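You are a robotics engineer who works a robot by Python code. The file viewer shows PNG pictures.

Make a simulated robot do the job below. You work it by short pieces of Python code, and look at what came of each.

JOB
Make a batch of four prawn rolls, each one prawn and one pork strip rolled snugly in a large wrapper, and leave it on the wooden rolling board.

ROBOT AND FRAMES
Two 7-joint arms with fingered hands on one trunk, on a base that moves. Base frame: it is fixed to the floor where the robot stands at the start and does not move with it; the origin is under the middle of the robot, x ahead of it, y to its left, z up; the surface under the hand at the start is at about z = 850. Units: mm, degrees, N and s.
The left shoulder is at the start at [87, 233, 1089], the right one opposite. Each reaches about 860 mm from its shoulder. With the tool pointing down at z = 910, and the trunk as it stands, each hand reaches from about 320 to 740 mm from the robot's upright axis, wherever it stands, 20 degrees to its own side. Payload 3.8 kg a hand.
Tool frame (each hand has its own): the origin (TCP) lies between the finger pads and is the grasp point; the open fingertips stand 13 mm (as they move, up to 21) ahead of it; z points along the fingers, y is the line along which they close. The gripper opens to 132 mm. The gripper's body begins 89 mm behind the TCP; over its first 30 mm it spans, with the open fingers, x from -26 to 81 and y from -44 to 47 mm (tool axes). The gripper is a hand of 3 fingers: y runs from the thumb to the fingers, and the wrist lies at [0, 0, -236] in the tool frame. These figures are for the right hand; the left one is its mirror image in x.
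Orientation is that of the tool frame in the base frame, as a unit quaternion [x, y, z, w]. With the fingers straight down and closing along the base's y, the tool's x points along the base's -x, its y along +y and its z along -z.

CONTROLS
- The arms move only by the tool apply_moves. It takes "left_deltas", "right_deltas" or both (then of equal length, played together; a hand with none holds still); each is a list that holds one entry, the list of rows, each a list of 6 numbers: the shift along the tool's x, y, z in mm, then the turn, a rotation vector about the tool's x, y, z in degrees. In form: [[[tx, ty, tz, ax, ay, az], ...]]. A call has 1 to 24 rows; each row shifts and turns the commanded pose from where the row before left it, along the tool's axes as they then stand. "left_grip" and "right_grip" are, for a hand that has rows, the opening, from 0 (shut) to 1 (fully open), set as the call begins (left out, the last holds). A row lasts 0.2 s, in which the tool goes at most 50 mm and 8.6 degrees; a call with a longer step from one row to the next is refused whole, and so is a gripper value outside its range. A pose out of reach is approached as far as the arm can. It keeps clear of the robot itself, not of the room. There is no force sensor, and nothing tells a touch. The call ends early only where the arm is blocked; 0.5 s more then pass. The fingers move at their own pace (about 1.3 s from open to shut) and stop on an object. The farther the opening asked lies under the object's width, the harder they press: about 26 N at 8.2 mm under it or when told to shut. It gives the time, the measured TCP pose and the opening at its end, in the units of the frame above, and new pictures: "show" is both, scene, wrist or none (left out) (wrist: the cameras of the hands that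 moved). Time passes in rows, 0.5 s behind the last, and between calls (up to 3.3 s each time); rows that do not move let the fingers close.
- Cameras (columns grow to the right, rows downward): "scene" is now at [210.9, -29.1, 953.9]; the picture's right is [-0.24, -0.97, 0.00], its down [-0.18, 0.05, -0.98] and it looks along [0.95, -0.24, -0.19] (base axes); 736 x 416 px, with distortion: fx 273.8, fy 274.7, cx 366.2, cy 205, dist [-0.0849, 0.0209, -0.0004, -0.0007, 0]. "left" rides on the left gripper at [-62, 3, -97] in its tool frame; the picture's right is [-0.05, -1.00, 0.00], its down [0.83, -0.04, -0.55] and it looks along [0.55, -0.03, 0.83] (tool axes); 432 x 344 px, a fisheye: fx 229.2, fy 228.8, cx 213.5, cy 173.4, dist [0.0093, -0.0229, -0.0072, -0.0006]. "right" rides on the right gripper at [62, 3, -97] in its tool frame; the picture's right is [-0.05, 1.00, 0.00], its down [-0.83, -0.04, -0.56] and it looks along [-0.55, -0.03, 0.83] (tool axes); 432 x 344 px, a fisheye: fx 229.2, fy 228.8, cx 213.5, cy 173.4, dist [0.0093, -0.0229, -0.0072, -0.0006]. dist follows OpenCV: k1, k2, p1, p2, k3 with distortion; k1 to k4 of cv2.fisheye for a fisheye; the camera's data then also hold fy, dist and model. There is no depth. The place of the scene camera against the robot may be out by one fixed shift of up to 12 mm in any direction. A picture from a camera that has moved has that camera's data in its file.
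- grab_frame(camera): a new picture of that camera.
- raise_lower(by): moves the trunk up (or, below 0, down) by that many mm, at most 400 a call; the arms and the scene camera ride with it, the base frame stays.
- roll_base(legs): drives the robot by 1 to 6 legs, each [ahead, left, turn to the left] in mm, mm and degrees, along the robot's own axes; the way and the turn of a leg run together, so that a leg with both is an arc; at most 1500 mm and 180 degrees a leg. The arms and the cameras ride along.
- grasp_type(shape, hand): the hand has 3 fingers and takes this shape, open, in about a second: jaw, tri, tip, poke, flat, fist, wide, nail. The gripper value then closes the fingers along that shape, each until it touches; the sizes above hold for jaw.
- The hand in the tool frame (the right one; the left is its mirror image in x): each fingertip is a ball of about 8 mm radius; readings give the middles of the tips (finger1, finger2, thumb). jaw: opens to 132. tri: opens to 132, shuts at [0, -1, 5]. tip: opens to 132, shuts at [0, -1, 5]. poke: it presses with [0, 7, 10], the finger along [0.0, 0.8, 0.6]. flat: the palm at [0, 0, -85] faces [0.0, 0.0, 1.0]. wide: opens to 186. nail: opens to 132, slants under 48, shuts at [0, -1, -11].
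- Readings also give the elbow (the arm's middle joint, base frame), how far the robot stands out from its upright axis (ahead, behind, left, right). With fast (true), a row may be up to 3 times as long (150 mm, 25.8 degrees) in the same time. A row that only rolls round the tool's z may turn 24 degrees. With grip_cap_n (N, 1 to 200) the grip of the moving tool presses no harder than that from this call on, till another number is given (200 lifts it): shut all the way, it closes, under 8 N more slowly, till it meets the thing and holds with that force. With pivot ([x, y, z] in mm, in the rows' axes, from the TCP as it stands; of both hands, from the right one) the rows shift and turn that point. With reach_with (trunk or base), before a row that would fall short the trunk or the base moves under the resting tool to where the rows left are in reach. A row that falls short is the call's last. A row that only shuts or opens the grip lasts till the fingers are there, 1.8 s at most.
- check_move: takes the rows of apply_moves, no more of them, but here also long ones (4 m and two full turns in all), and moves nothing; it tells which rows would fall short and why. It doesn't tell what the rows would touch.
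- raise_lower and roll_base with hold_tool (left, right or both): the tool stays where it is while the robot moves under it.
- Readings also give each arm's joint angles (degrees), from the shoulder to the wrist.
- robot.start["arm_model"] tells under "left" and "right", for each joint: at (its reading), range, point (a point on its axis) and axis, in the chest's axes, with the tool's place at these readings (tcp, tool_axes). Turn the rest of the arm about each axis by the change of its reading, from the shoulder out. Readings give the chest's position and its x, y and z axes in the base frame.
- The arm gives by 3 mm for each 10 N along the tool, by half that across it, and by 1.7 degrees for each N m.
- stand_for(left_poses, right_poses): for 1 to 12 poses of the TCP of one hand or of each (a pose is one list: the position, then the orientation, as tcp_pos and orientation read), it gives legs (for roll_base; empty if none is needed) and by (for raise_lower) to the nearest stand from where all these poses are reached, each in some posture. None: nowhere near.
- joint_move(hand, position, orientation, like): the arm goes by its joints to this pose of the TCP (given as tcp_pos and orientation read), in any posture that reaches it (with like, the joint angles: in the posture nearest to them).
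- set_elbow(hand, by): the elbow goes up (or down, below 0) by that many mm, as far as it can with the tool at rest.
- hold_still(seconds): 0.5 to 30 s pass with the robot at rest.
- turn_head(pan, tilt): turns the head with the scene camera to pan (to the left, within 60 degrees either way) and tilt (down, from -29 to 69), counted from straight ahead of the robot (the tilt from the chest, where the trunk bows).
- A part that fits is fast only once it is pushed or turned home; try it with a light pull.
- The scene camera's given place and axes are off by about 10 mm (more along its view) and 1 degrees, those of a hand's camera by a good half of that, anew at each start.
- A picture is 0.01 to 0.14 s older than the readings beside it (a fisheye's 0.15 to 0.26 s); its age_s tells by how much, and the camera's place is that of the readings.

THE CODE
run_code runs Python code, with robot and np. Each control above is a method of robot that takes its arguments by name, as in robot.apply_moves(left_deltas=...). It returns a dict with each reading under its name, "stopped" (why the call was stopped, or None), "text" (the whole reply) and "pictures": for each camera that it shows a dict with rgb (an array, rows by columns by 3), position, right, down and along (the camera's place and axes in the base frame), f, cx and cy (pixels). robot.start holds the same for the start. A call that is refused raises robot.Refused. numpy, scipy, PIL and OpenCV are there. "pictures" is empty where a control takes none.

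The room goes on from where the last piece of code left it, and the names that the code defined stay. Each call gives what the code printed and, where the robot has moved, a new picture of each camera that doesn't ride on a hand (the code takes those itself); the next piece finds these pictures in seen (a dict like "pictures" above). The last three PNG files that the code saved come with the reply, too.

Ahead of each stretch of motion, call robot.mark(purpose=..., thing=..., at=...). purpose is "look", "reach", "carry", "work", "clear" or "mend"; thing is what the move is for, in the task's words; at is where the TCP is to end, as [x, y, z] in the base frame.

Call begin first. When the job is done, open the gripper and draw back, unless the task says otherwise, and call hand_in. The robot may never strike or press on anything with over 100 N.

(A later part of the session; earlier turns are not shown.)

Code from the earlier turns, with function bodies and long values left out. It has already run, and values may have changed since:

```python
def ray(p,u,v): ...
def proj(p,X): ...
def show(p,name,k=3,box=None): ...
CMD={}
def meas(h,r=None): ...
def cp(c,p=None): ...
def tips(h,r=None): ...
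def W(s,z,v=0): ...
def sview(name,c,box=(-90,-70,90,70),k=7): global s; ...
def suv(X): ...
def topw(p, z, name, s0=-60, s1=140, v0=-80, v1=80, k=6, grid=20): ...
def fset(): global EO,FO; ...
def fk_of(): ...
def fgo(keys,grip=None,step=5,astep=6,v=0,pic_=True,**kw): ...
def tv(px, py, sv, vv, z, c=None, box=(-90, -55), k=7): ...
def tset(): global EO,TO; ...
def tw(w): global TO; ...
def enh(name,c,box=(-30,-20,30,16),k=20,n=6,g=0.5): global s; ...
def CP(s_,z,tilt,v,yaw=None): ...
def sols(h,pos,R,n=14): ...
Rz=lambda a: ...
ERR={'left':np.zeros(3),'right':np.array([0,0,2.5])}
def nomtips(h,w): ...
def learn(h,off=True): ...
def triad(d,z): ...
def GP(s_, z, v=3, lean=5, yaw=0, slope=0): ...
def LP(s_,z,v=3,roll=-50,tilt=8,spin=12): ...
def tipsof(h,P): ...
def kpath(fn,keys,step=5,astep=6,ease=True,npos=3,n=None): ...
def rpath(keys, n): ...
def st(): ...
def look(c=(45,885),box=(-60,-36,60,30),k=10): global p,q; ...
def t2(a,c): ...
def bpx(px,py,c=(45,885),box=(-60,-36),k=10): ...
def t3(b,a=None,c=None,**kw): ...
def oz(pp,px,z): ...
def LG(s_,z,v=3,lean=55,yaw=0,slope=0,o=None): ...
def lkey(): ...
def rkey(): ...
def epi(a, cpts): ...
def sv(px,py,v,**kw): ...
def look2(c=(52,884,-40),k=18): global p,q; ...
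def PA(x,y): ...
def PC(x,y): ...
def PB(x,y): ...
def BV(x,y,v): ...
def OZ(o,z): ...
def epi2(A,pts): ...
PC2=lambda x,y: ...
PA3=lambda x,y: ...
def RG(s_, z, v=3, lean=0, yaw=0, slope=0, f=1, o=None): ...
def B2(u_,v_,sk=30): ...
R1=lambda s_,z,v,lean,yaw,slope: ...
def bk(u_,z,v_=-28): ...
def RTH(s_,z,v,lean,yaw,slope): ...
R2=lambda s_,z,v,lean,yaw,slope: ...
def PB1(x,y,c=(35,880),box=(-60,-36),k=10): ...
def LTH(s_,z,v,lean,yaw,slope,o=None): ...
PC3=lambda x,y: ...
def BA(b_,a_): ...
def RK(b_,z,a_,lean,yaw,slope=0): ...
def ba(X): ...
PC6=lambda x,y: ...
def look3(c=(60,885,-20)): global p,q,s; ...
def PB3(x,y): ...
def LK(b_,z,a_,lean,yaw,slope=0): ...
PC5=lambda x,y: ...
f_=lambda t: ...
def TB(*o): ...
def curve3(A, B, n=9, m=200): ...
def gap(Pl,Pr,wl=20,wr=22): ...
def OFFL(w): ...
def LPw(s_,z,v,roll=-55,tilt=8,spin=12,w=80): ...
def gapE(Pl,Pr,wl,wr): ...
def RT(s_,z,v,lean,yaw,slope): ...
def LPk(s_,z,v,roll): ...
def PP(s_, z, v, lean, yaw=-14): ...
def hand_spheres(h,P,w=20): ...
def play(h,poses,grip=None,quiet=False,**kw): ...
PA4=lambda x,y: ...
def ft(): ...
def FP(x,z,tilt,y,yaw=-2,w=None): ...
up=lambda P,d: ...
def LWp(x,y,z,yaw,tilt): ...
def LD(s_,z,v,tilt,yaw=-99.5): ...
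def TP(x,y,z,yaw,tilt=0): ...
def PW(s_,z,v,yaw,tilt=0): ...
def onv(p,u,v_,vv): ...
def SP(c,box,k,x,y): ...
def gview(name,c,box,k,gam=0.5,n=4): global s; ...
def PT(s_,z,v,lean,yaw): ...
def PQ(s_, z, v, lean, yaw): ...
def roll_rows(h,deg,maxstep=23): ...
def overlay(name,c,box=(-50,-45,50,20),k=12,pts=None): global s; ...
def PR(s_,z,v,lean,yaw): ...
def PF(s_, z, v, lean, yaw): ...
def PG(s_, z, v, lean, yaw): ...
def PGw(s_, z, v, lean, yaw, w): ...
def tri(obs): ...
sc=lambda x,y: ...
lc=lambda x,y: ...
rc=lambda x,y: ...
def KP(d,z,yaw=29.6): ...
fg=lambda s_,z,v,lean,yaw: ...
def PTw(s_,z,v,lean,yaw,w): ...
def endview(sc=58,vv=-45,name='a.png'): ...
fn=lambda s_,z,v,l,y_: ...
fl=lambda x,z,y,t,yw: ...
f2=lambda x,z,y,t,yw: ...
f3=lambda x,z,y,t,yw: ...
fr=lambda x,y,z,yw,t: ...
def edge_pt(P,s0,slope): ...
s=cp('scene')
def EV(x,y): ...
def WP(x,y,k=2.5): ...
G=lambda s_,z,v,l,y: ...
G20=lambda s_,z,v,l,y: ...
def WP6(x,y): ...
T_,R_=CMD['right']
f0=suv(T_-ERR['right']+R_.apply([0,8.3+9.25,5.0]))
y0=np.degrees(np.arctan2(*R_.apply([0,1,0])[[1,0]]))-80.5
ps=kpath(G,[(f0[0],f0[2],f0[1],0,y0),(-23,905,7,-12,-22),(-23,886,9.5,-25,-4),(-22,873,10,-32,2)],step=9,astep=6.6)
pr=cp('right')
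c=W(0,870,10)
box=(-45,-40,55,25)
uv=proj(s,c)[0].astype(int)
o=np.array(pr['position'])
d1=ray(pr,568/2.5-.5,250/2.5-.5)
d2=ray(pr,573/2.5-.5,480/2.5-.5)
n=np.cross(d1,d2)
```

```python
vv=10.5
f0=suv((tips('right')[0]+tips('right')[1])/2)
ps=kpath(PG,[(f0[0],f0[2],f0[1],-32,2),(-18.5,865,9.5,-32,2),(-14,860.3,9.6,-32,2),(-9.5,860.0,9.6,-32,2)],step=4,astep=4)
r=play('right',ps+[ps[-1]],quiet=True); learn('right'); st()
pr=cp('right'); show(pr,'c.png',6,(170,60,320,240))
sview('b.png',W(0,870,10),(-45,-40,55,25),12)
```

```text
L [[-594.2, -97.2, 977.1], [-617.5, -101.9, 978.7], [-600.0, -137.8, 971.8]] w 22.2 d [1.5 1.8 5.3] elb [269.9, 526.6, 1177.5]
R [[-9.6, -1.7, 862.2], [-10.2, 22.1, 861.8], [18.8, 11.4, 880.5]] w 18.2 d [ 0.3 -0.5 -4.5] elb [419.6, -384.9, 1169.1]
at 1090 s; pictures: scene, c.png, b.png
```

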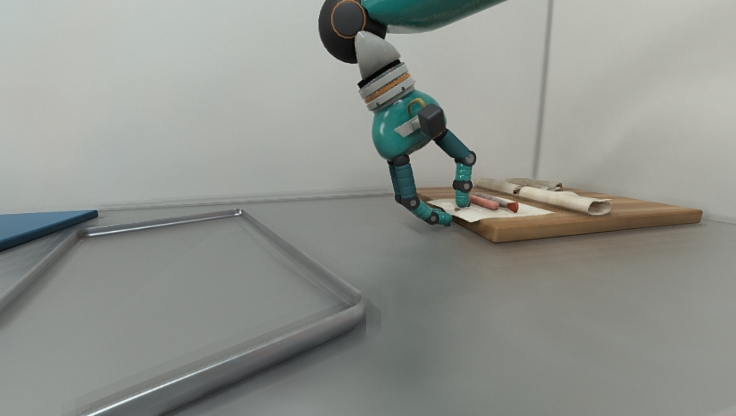

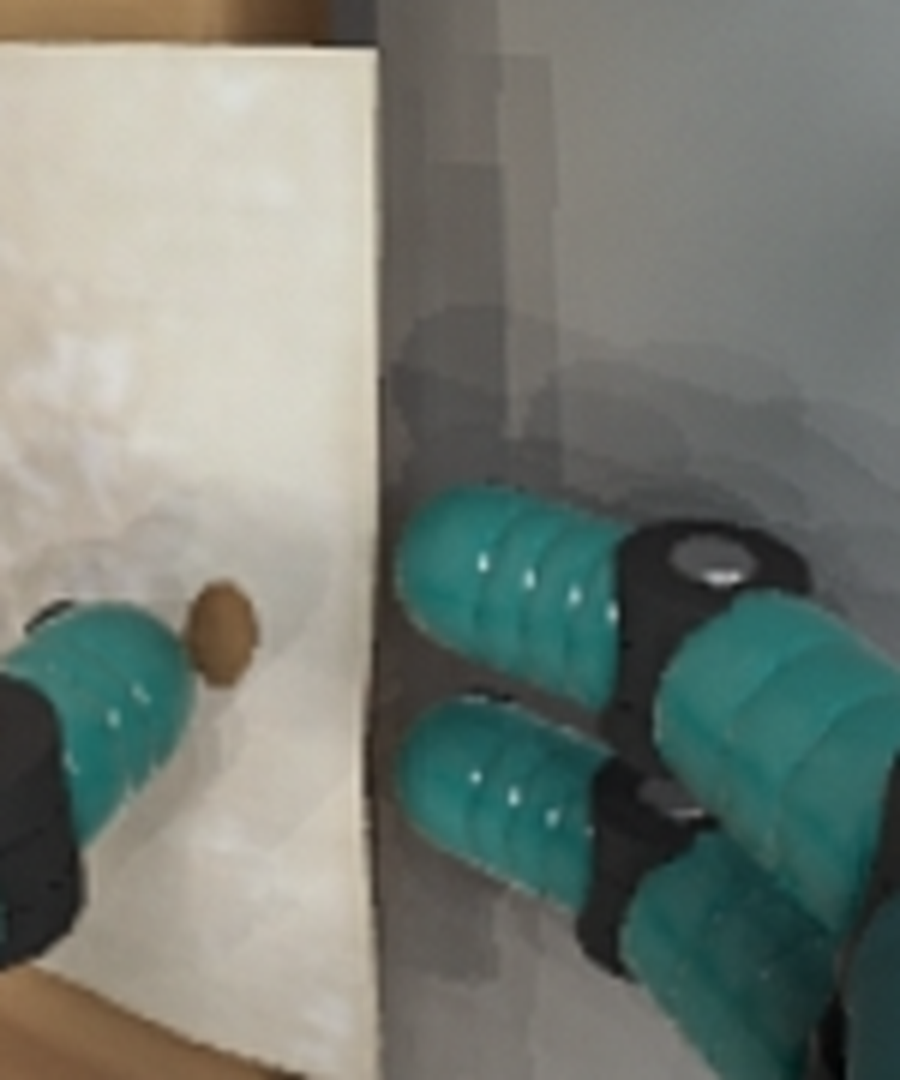

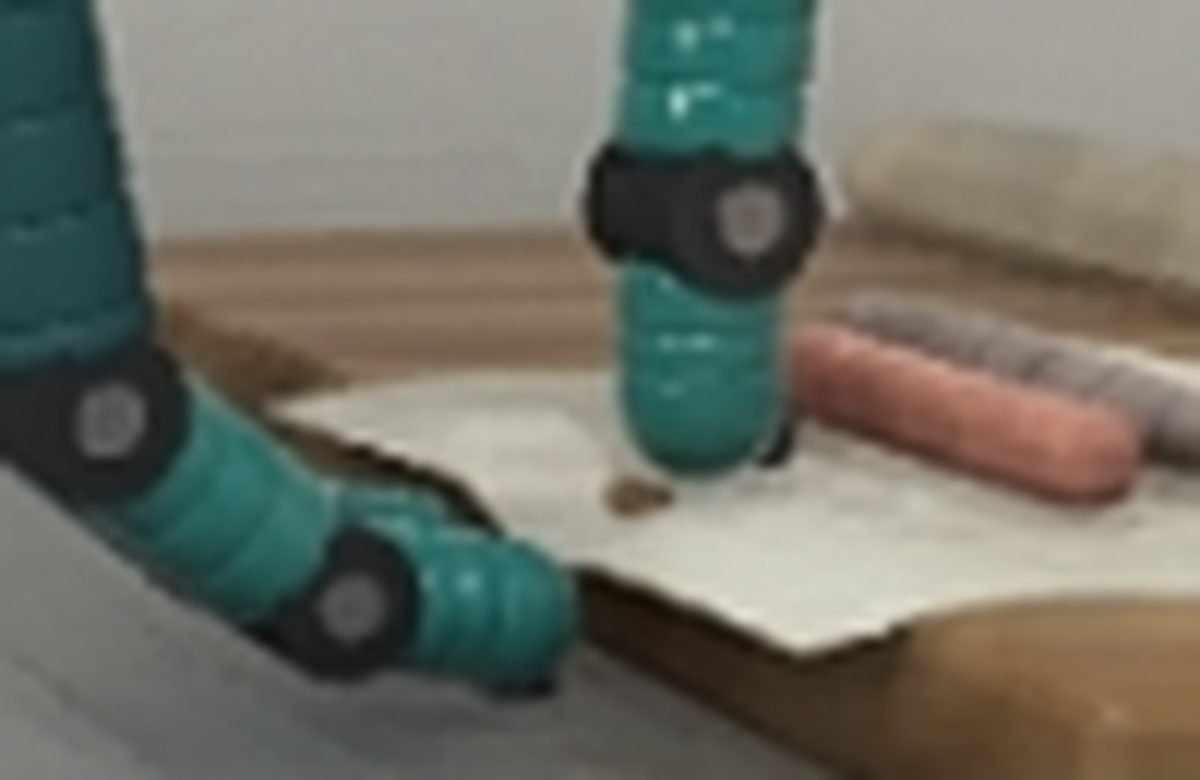

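```python
f0=suv((tips('right')[0]+tips('right')[1])/2)
ps=kpath(PG,[(f0[0],f0[2],f0[1],-32,2),(-9.3,860.0,10.2,-32,2),(-5,860.0,10.2,-32,2),(-2.5,861.2,10.2,-32,2),(-2,864,10.2,-32,2),(-3,869,10.2,-30,2)],step=2.6,astep=4)
r=play('right',ps+[ps[-1]],quiet=True); learn('right'); st()
pr=cp('right'); show(pr,'c.png',6,(170,60,320,240))
sview('b.png',W(0,870,10),(-45,-40,55,25),12)
```

```text
L [[-594.1, -97.0, 977.3], [-617.3, -101.7, 978.9], [-599.8, -137.7, 972.0]] w 22.2 d [1.4 2.  5.1] elb [269.9, 526.6, 1177.5]
R [[-2.0, -0.5, 867.1], [-2.7, 23.3, 866.7], [27.0, 12.7, 884.3]] w 18.0 d [-0.8  0.3 -2.4] elb [413.5, -399.6, 1176.2]
at 1092 s; pictures: scene, c.png, b.png
```

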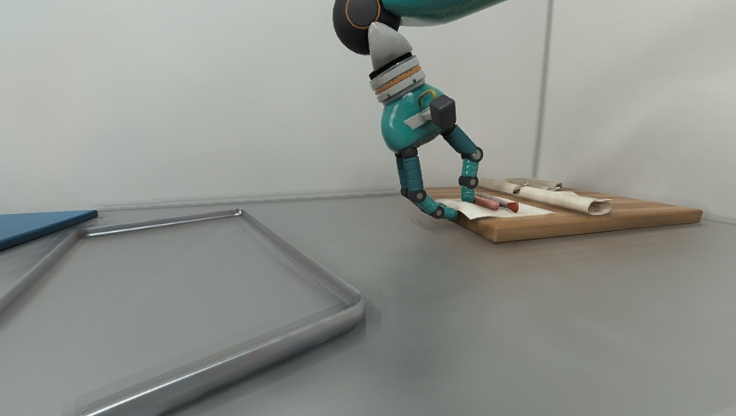

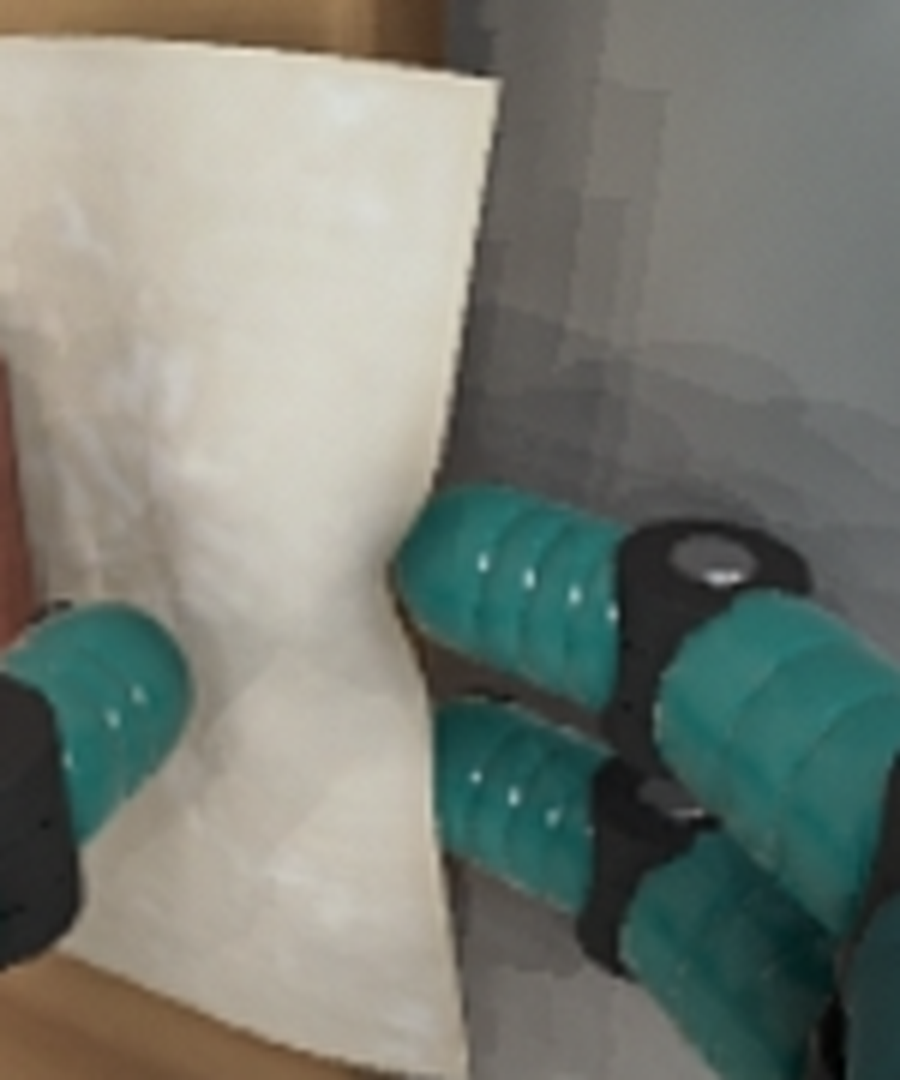

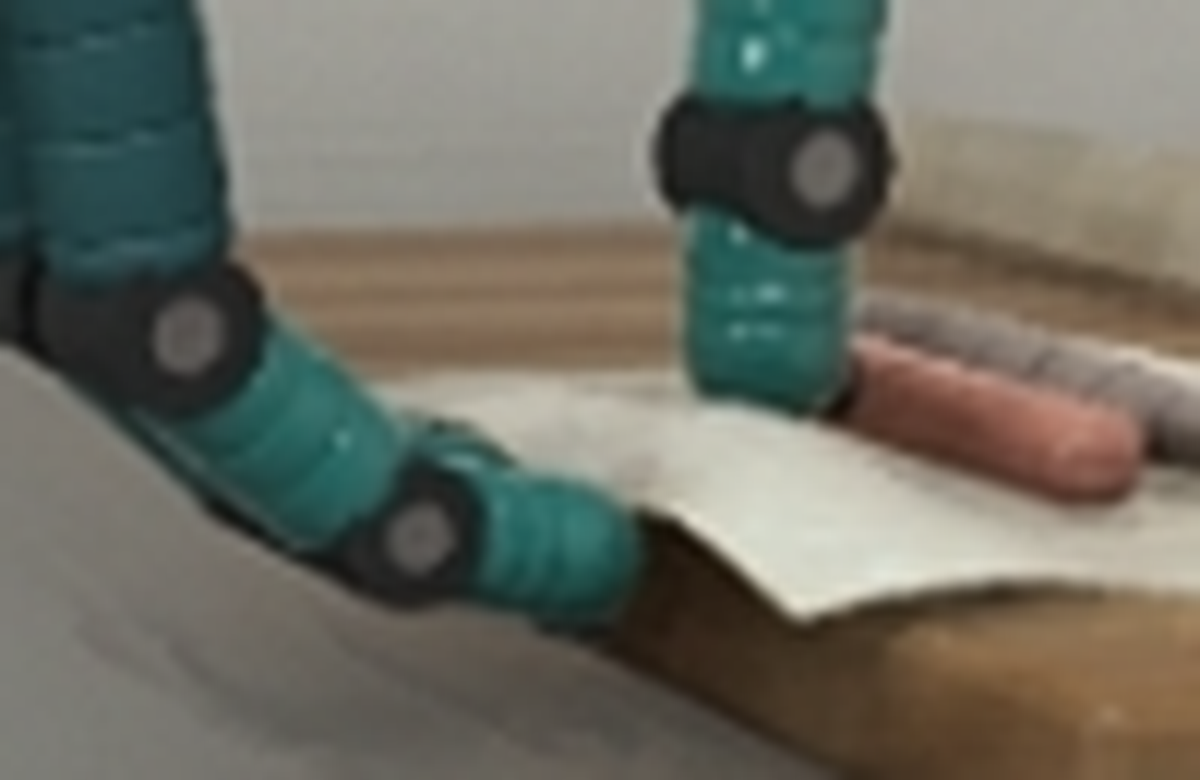

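```python
f0=suv((tips('right')[0]+tips('right')[1])/2)
ps=kpath(PG,[(f0[0],f0[2],f0[1],-30,2),(-2.5,873,11.2,-30,2),(-1,878.5,11.2,-30,2)],step=3.5,astep=4)
r=play('right',ps+[ps[-1]],quiet=True); learn('right'); st()
pr=cp('right'); show(pr,'c.png',6,(170,60,320,240))
sview('b.png',W(0,870,10),(-45,-40,55,25),12)
```

```text
L [[-594.1, -97.0, 977.2], [-617.3, -101.7, 978.8], [-599.8, -137.7, 971.9]] w 22.2 d [1.4 2.  5.2] elb [269.9, 526.6, 1177.5]
R [[-0.7, -2.3, 877.3], [-1.4, 21.5, 876.9], [28.3, 10.9, 894.5]] w 18.0 d [ 0.8  0.  -1. ] elb [407.2, -399.5, 1176.8]
at 1093 s; pictures: scene, c.png, b.png
```

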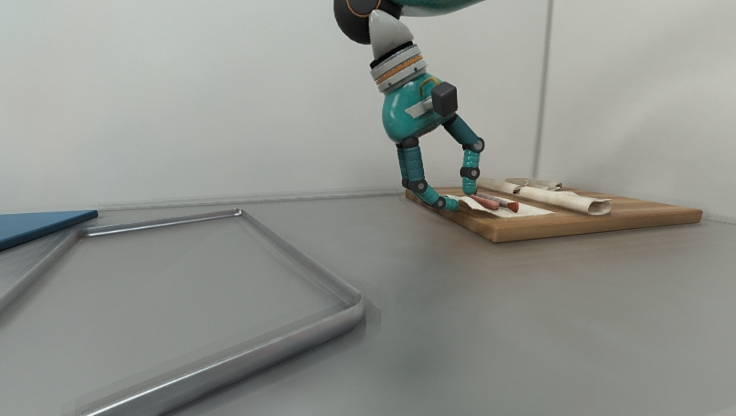

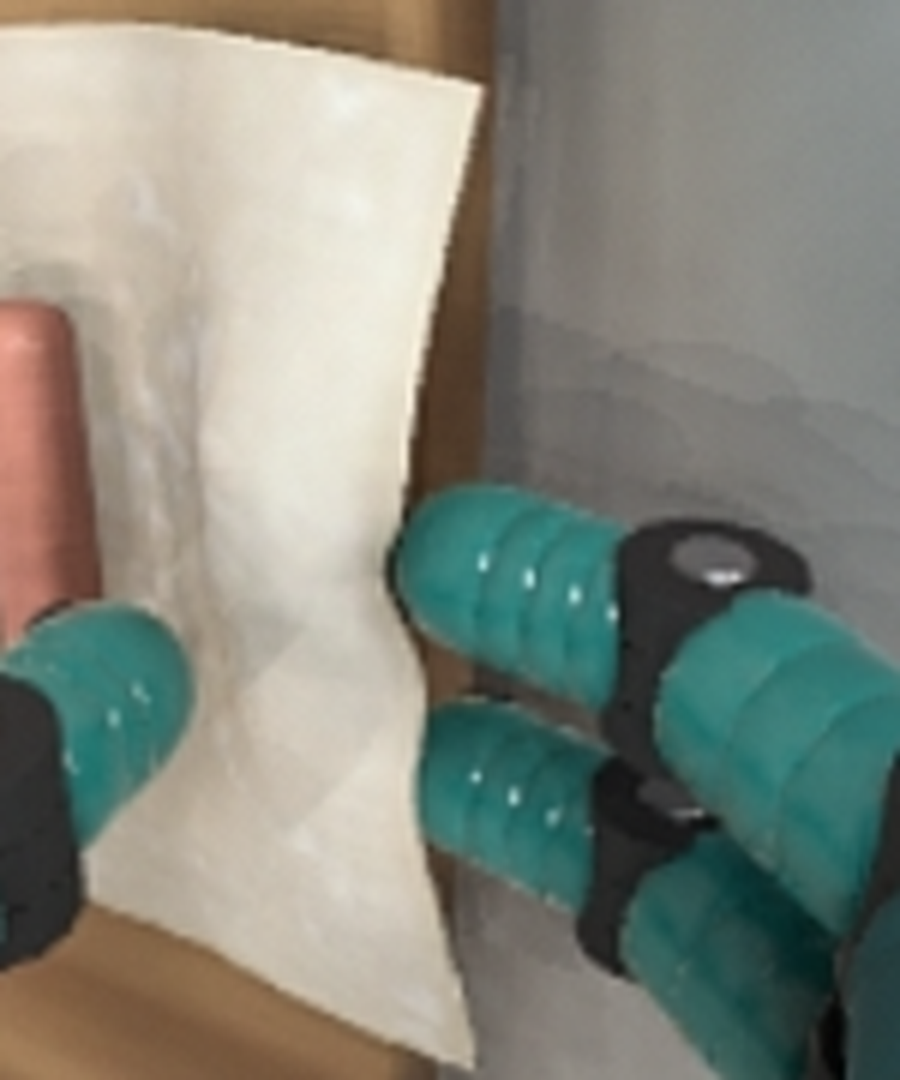

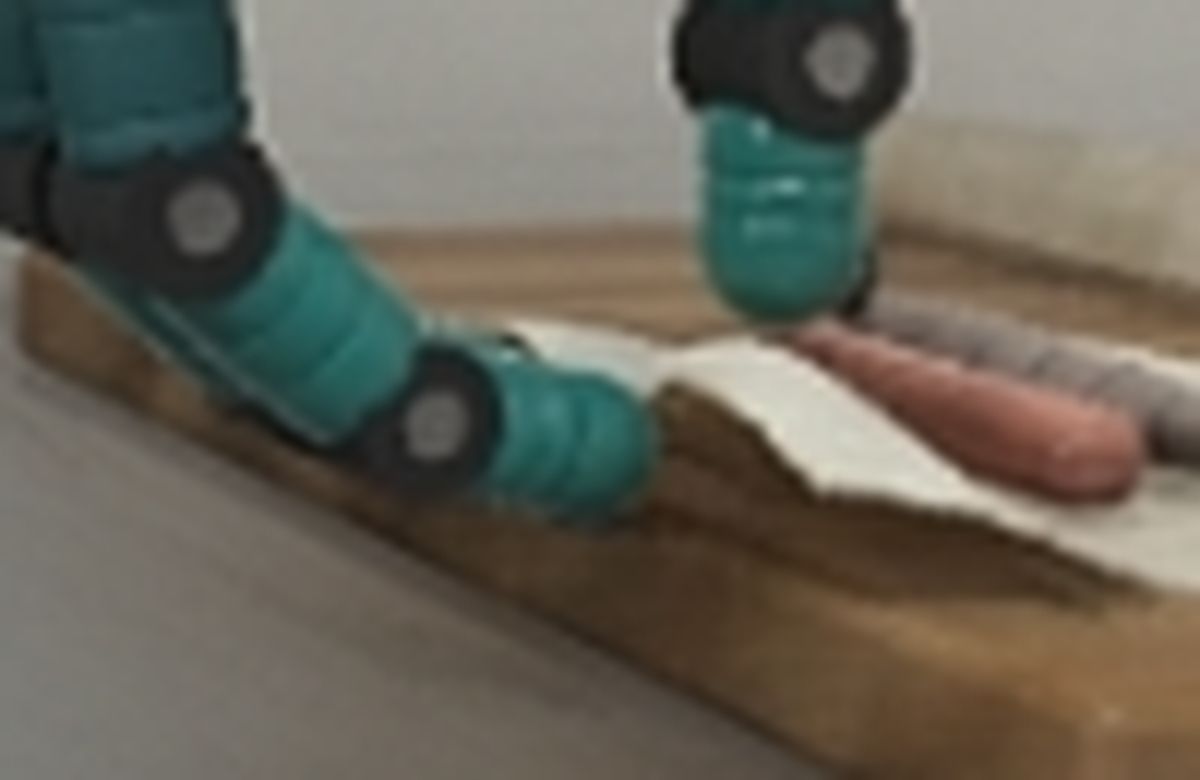

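```python
f0=suv((tips('right')[0]+tips('right')[1])/2)
ps=[PGw(-0.5,877.6,10.2,-31,2,14),PGw(0.5,878,10.4,-32,2,9),PGw(1.5,878.3,10.4,-32,2,6),PGw(1.5,878.3,10.4,-32,2,6)]
r=play('right',ps,grip=6/132,quiet=True,grip_cap_n=5); learn('right'); st()
pr=cp('right'); show(pr,'c.png',6,(170,60,320,240))
sview('b.png',W(0,870,10),(-45,-40,55,25),12)
```

```text
L [[-594.0, -97.1, 977.2], [-617.3, -101.8, 978.8], [-599.8, -137.8, 971.9]] w 22.2 d [1.5 2.  5.2] elb [269.9, 526.6, 1177.5]
R [[3.7, -1.0, 881.1], [3.7, 23.7, 880.9], [17.4, 11.9, 891.4]] w 5.5 d [ 0.1  0.8 -2.4] elb [413.3, -391.5, 1176.7]
at 1094 s; pictures: scene, c.png, b.png
```

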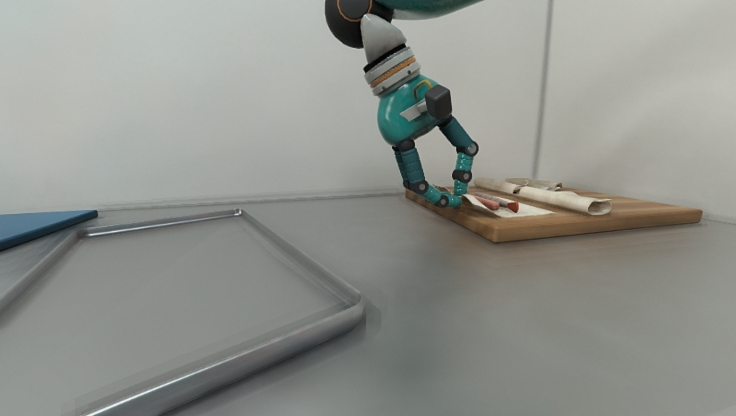

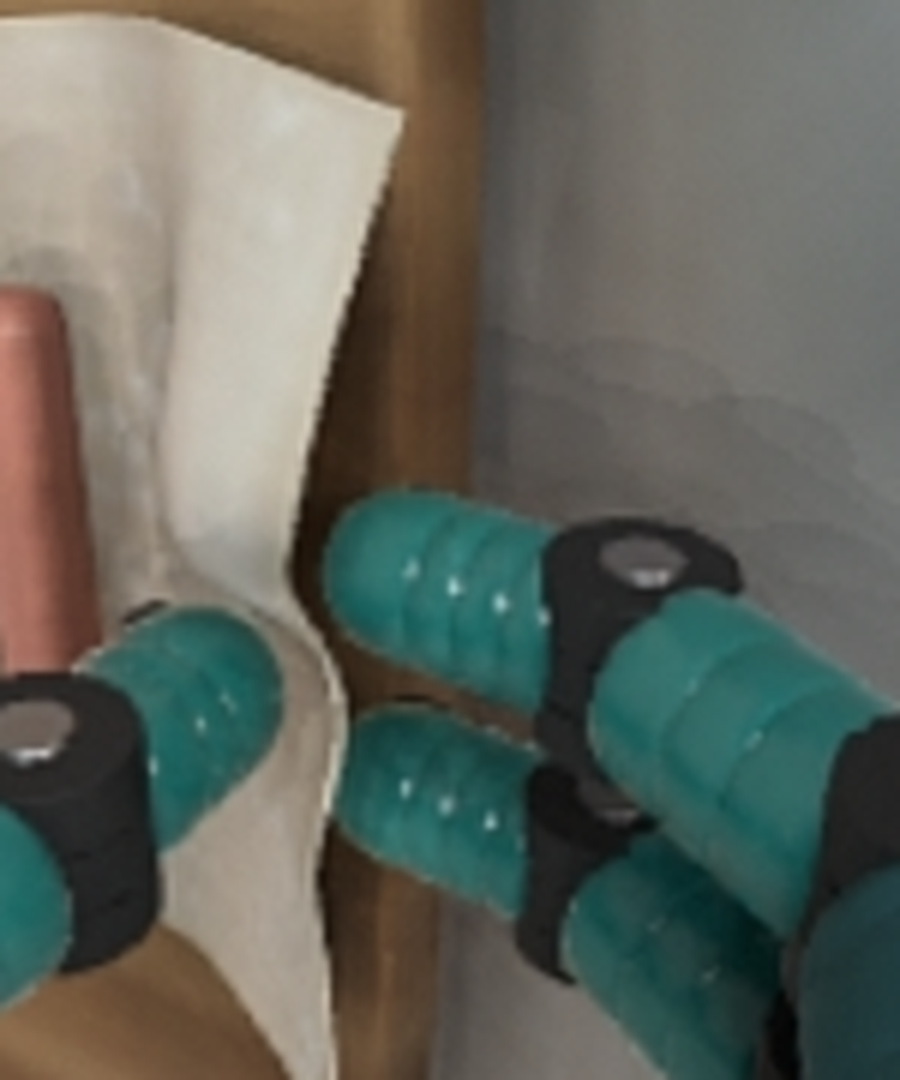

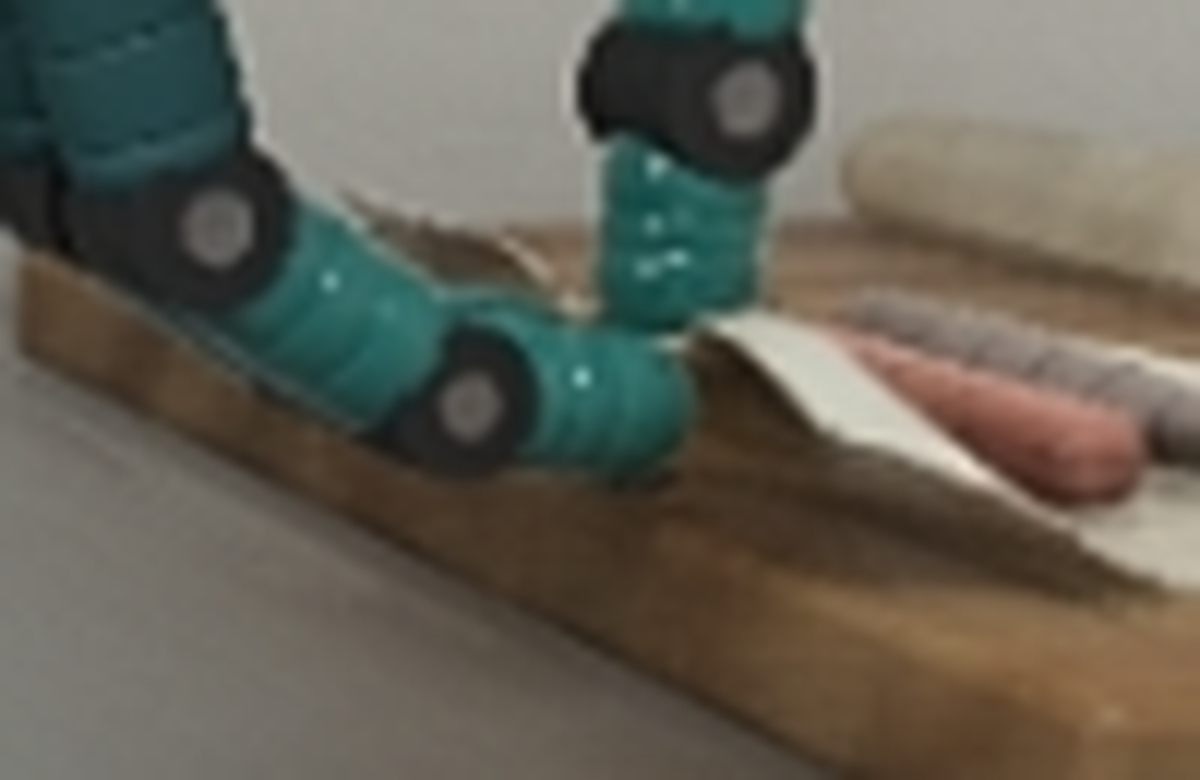

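```python
f0=suv((tips('right')[0]+tips('right')[1])/2)
ps=kpath(PG,[(f0[0],f0[2],f0[1],-32,2),(5.5,879.2,10.8,-22,2)],n=3)
r=play('right',ps+[ps[-1]],quiet=True); st()
pr=cp('right'); show(pr,'c.png',6,(170,60,320,240))
sview('b.png',W(0,870,10),(-45,-40,55,25),12)
```

```text
L [[-594.4, -97.1, 976.7], [-617.6, -101.8, 978.3], [-600.1, -137.7, 971.4]] w 22.2 d [1.4 1.7 5.7] elb [267.3, 523.7, 1175.3]
R [[5.1, -0.4, 878.0], [3.4, 23.1, 877.7], [20.5, 12.8, 886.6]] w 2.4 d [-1.2 -0.8 -1.5] elb [394.2, -425.9, 1179.0]
at 1096 s; pictures: scene, c.png, b.png
```

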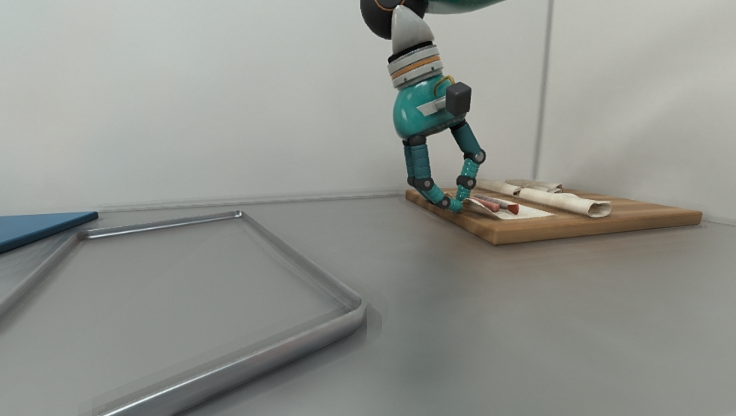

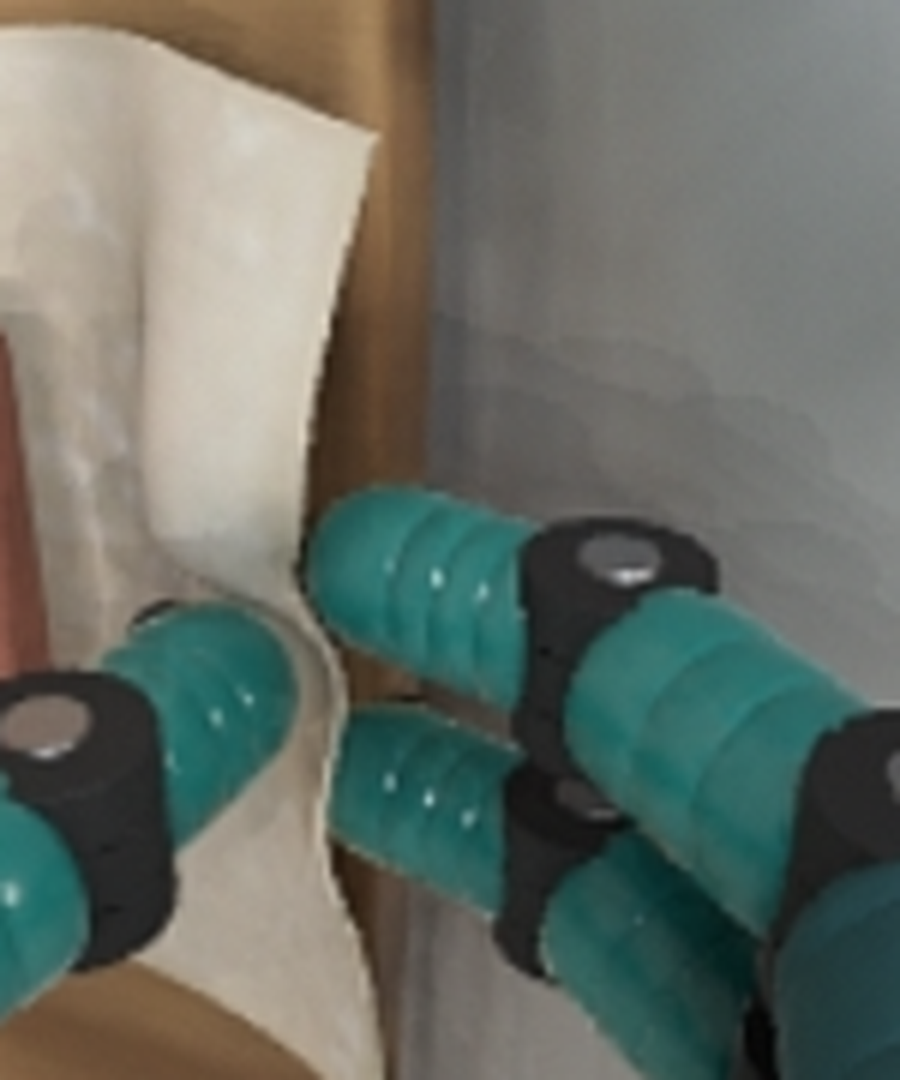

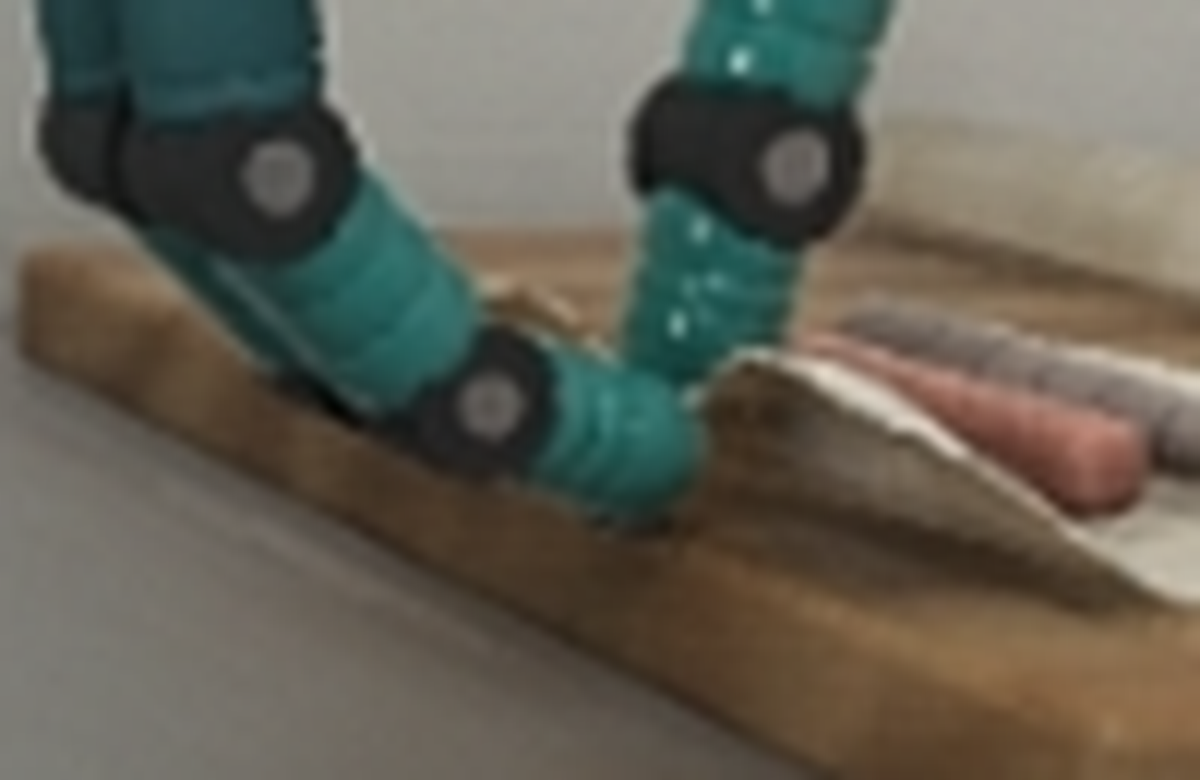

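```python
learn('right')
p0=suv(meas('right')[0]+meas('right')[1].apply([0,-0.5,4.5])); print(p0)
robot.mark(purpose='work',thing='wrapper: fold the first flap over the fillings',at=[float(x) for x in W(78,902,11)])
r=play('right',[PP(p0[0]+0.5,p0[2]-0.8,p0[1],-22,2)]*3,grip=0,grip_cap_n=5,quiet=True); st()
pr=cp('right'); show(pr,'c.png',6,(170,60,320,240))
ps=kpath(PP,[(p0[0]+0.5,p0[2]-0.8,p0[1],-22,2),(18,890,11.3,-20,2),(27,898,11.3,-13,2),(38,902.5,11.3,-4,1.8)],step=4.5,astep=4)
r=play('right',ps+[ps[-1]],quiet=True); st()
pr=cp('right'); topw(pr,875,'a.png',-10,140,-60,80,7,10)
endview(55,-44,'b.png')
```

```text
[ 12.7  12.  882.2]
L [[-594.1, -97.0, 977.2], [-617.3, -101.7, 978.8], [-599.8, -137.7, 971.9]] w 22.2 d [1.4 2.  5.2] elb [267.3, 523.7, 1175.3]
R [[6.2, -1.3, 879.2], [6.9, 23.7, 880.4], [17.2, 12.4, 885.8]] w 0.0 d [-1.2 -1.  -2.2] elb [394.2, -425.9, 1179.0]
L [[-594.1, -97.0, 977.2], [-617.3, -101.7, 978.8], [-599.8, -137.7, 971.9]] w 22.2 d [1.4 2.  5.2] elb [267.3, 523.7, 1175.3]
R [[33.5, -1.5, 903.7], [32.4, 23.1, 904.9], [44.0, 11.9, 906.8]] w 0.0 d [-1.1  0.  -3.7] elb [333.5, -483.5, 1179.1]
at 1099 s; pictures: scene, c.png, a.png, b.png
```

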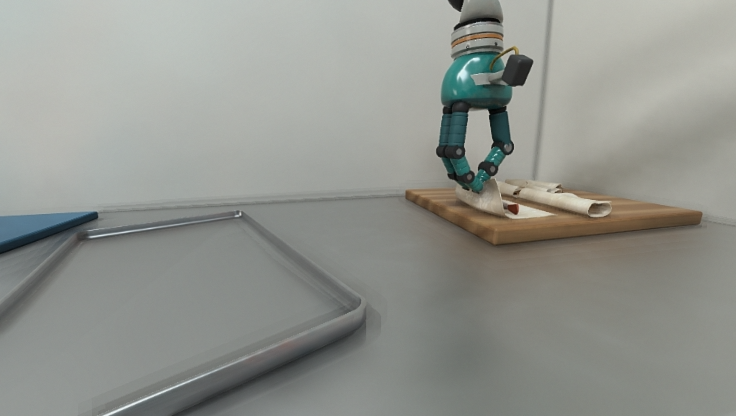

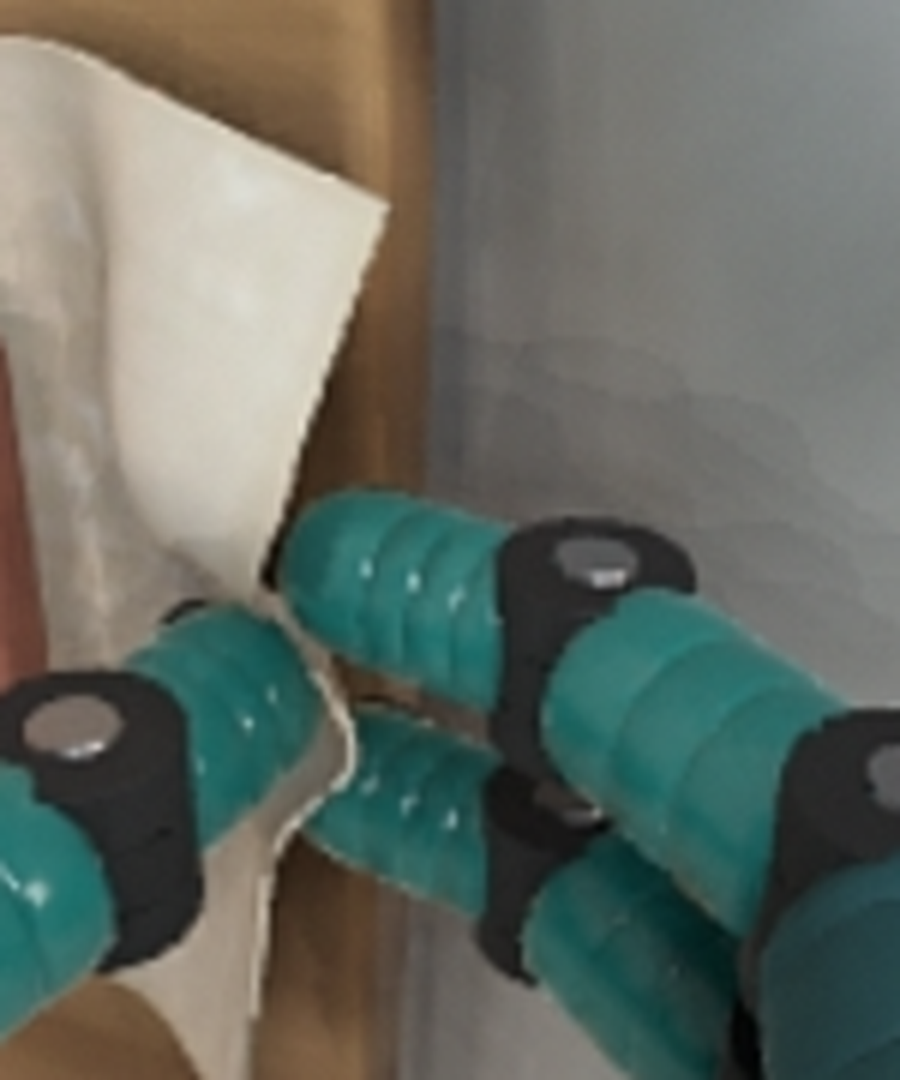

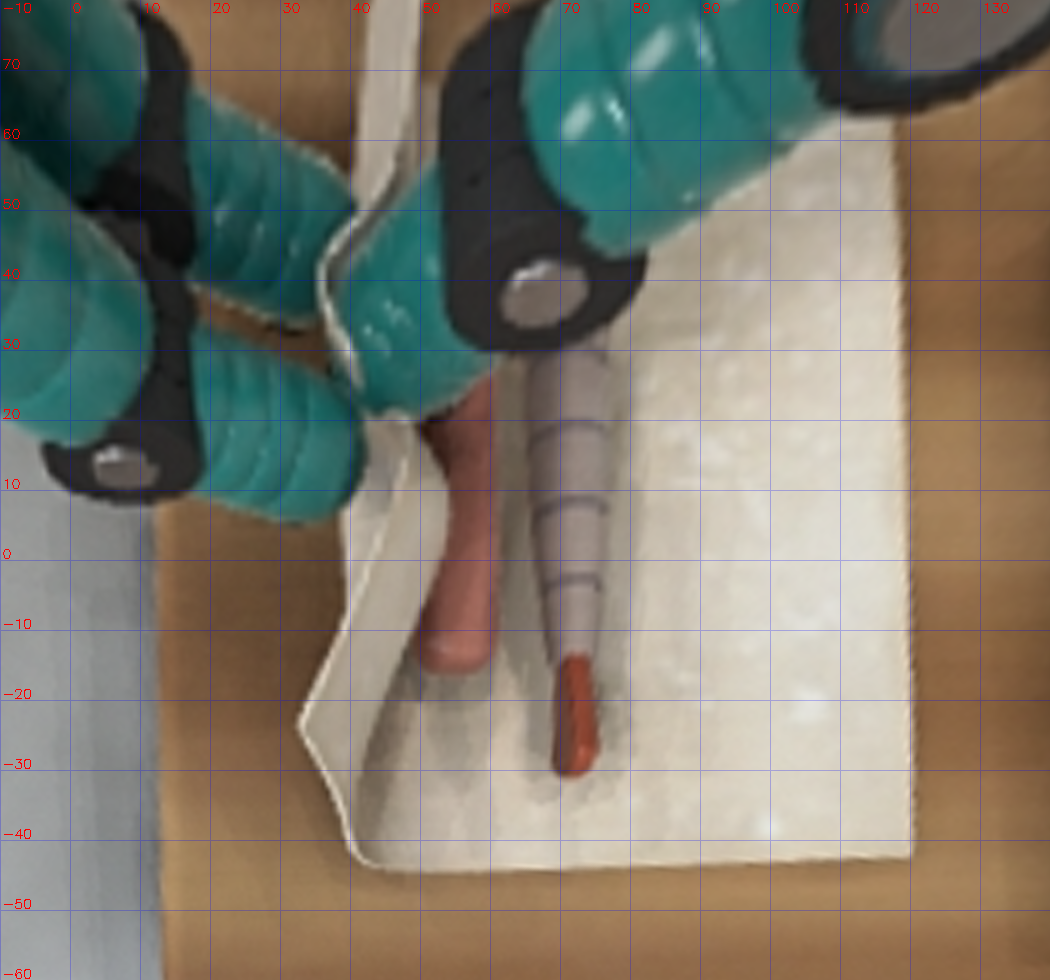

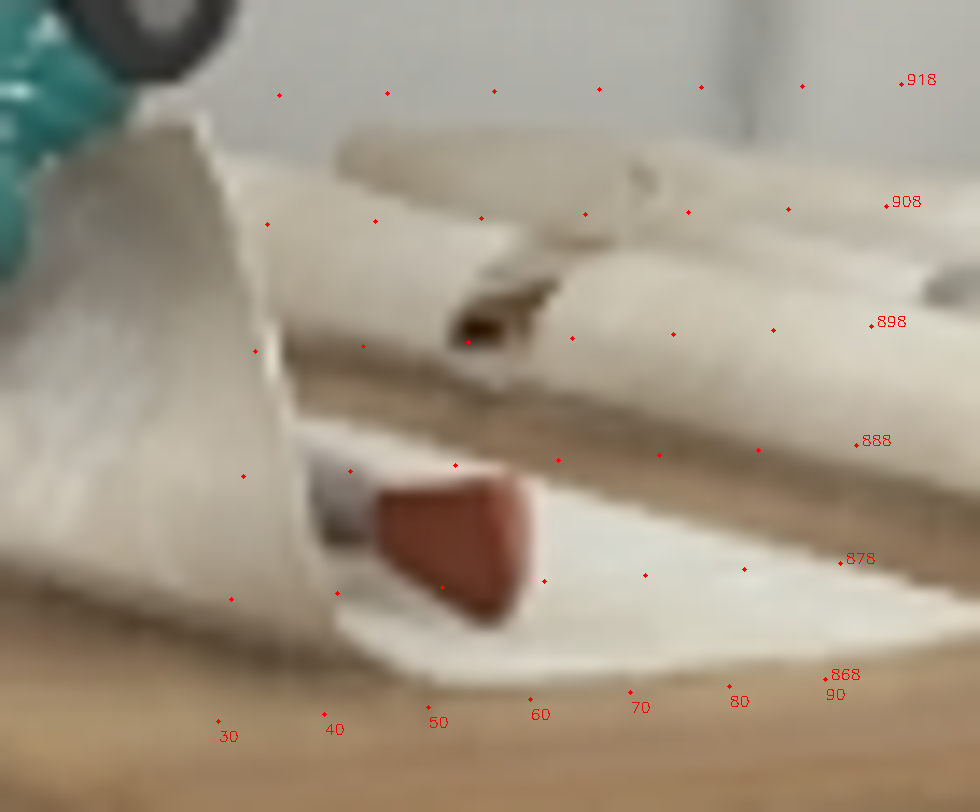

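```python
learn('right')
p0=suv(meas('right')[0]+meas('right')[1].apply([0,-0.5,4.5])); print(p0)
ps=kpath(PP,[(p0[0],p0[2],p0[1],-4,1.8),(52,902.5,11.2,5,1.6),(63,899.5,11.2,13,1.5),(75,897.3,11.2,18,1.4)],step=4.5,astep=4)
r=play('right',ps+[ps[-1]],quiet=True); st()
pr=cp('right'); topw(pr,869.5,'a.png',-10,140,-60,80,7,10); topw(pr,878,'c.png',-10,140,-60,80,7,10)
endview(65,-44,'b.png')
```

```text
[ 38.8  11.4 904.6]
L [[-594.0, -97.1, 977.2], [-617.3, -101.8, 978.8], [-599.8, -137.8, 971.9]] w 22.2 d [1.5 2.  5.2] elb [267.3, 523.7, 1175.3]
R [[67.6, -2.8, 896.4], [67.2, 21.8, 897.6], [78.6, 10.5, 895.1]] w 0.0 d [-0.3 -2.1 -1.4] elb [265.9, -526.0, 1158.4]
at 1103 s; pictures: scene, a.png, c.png, b.png
```

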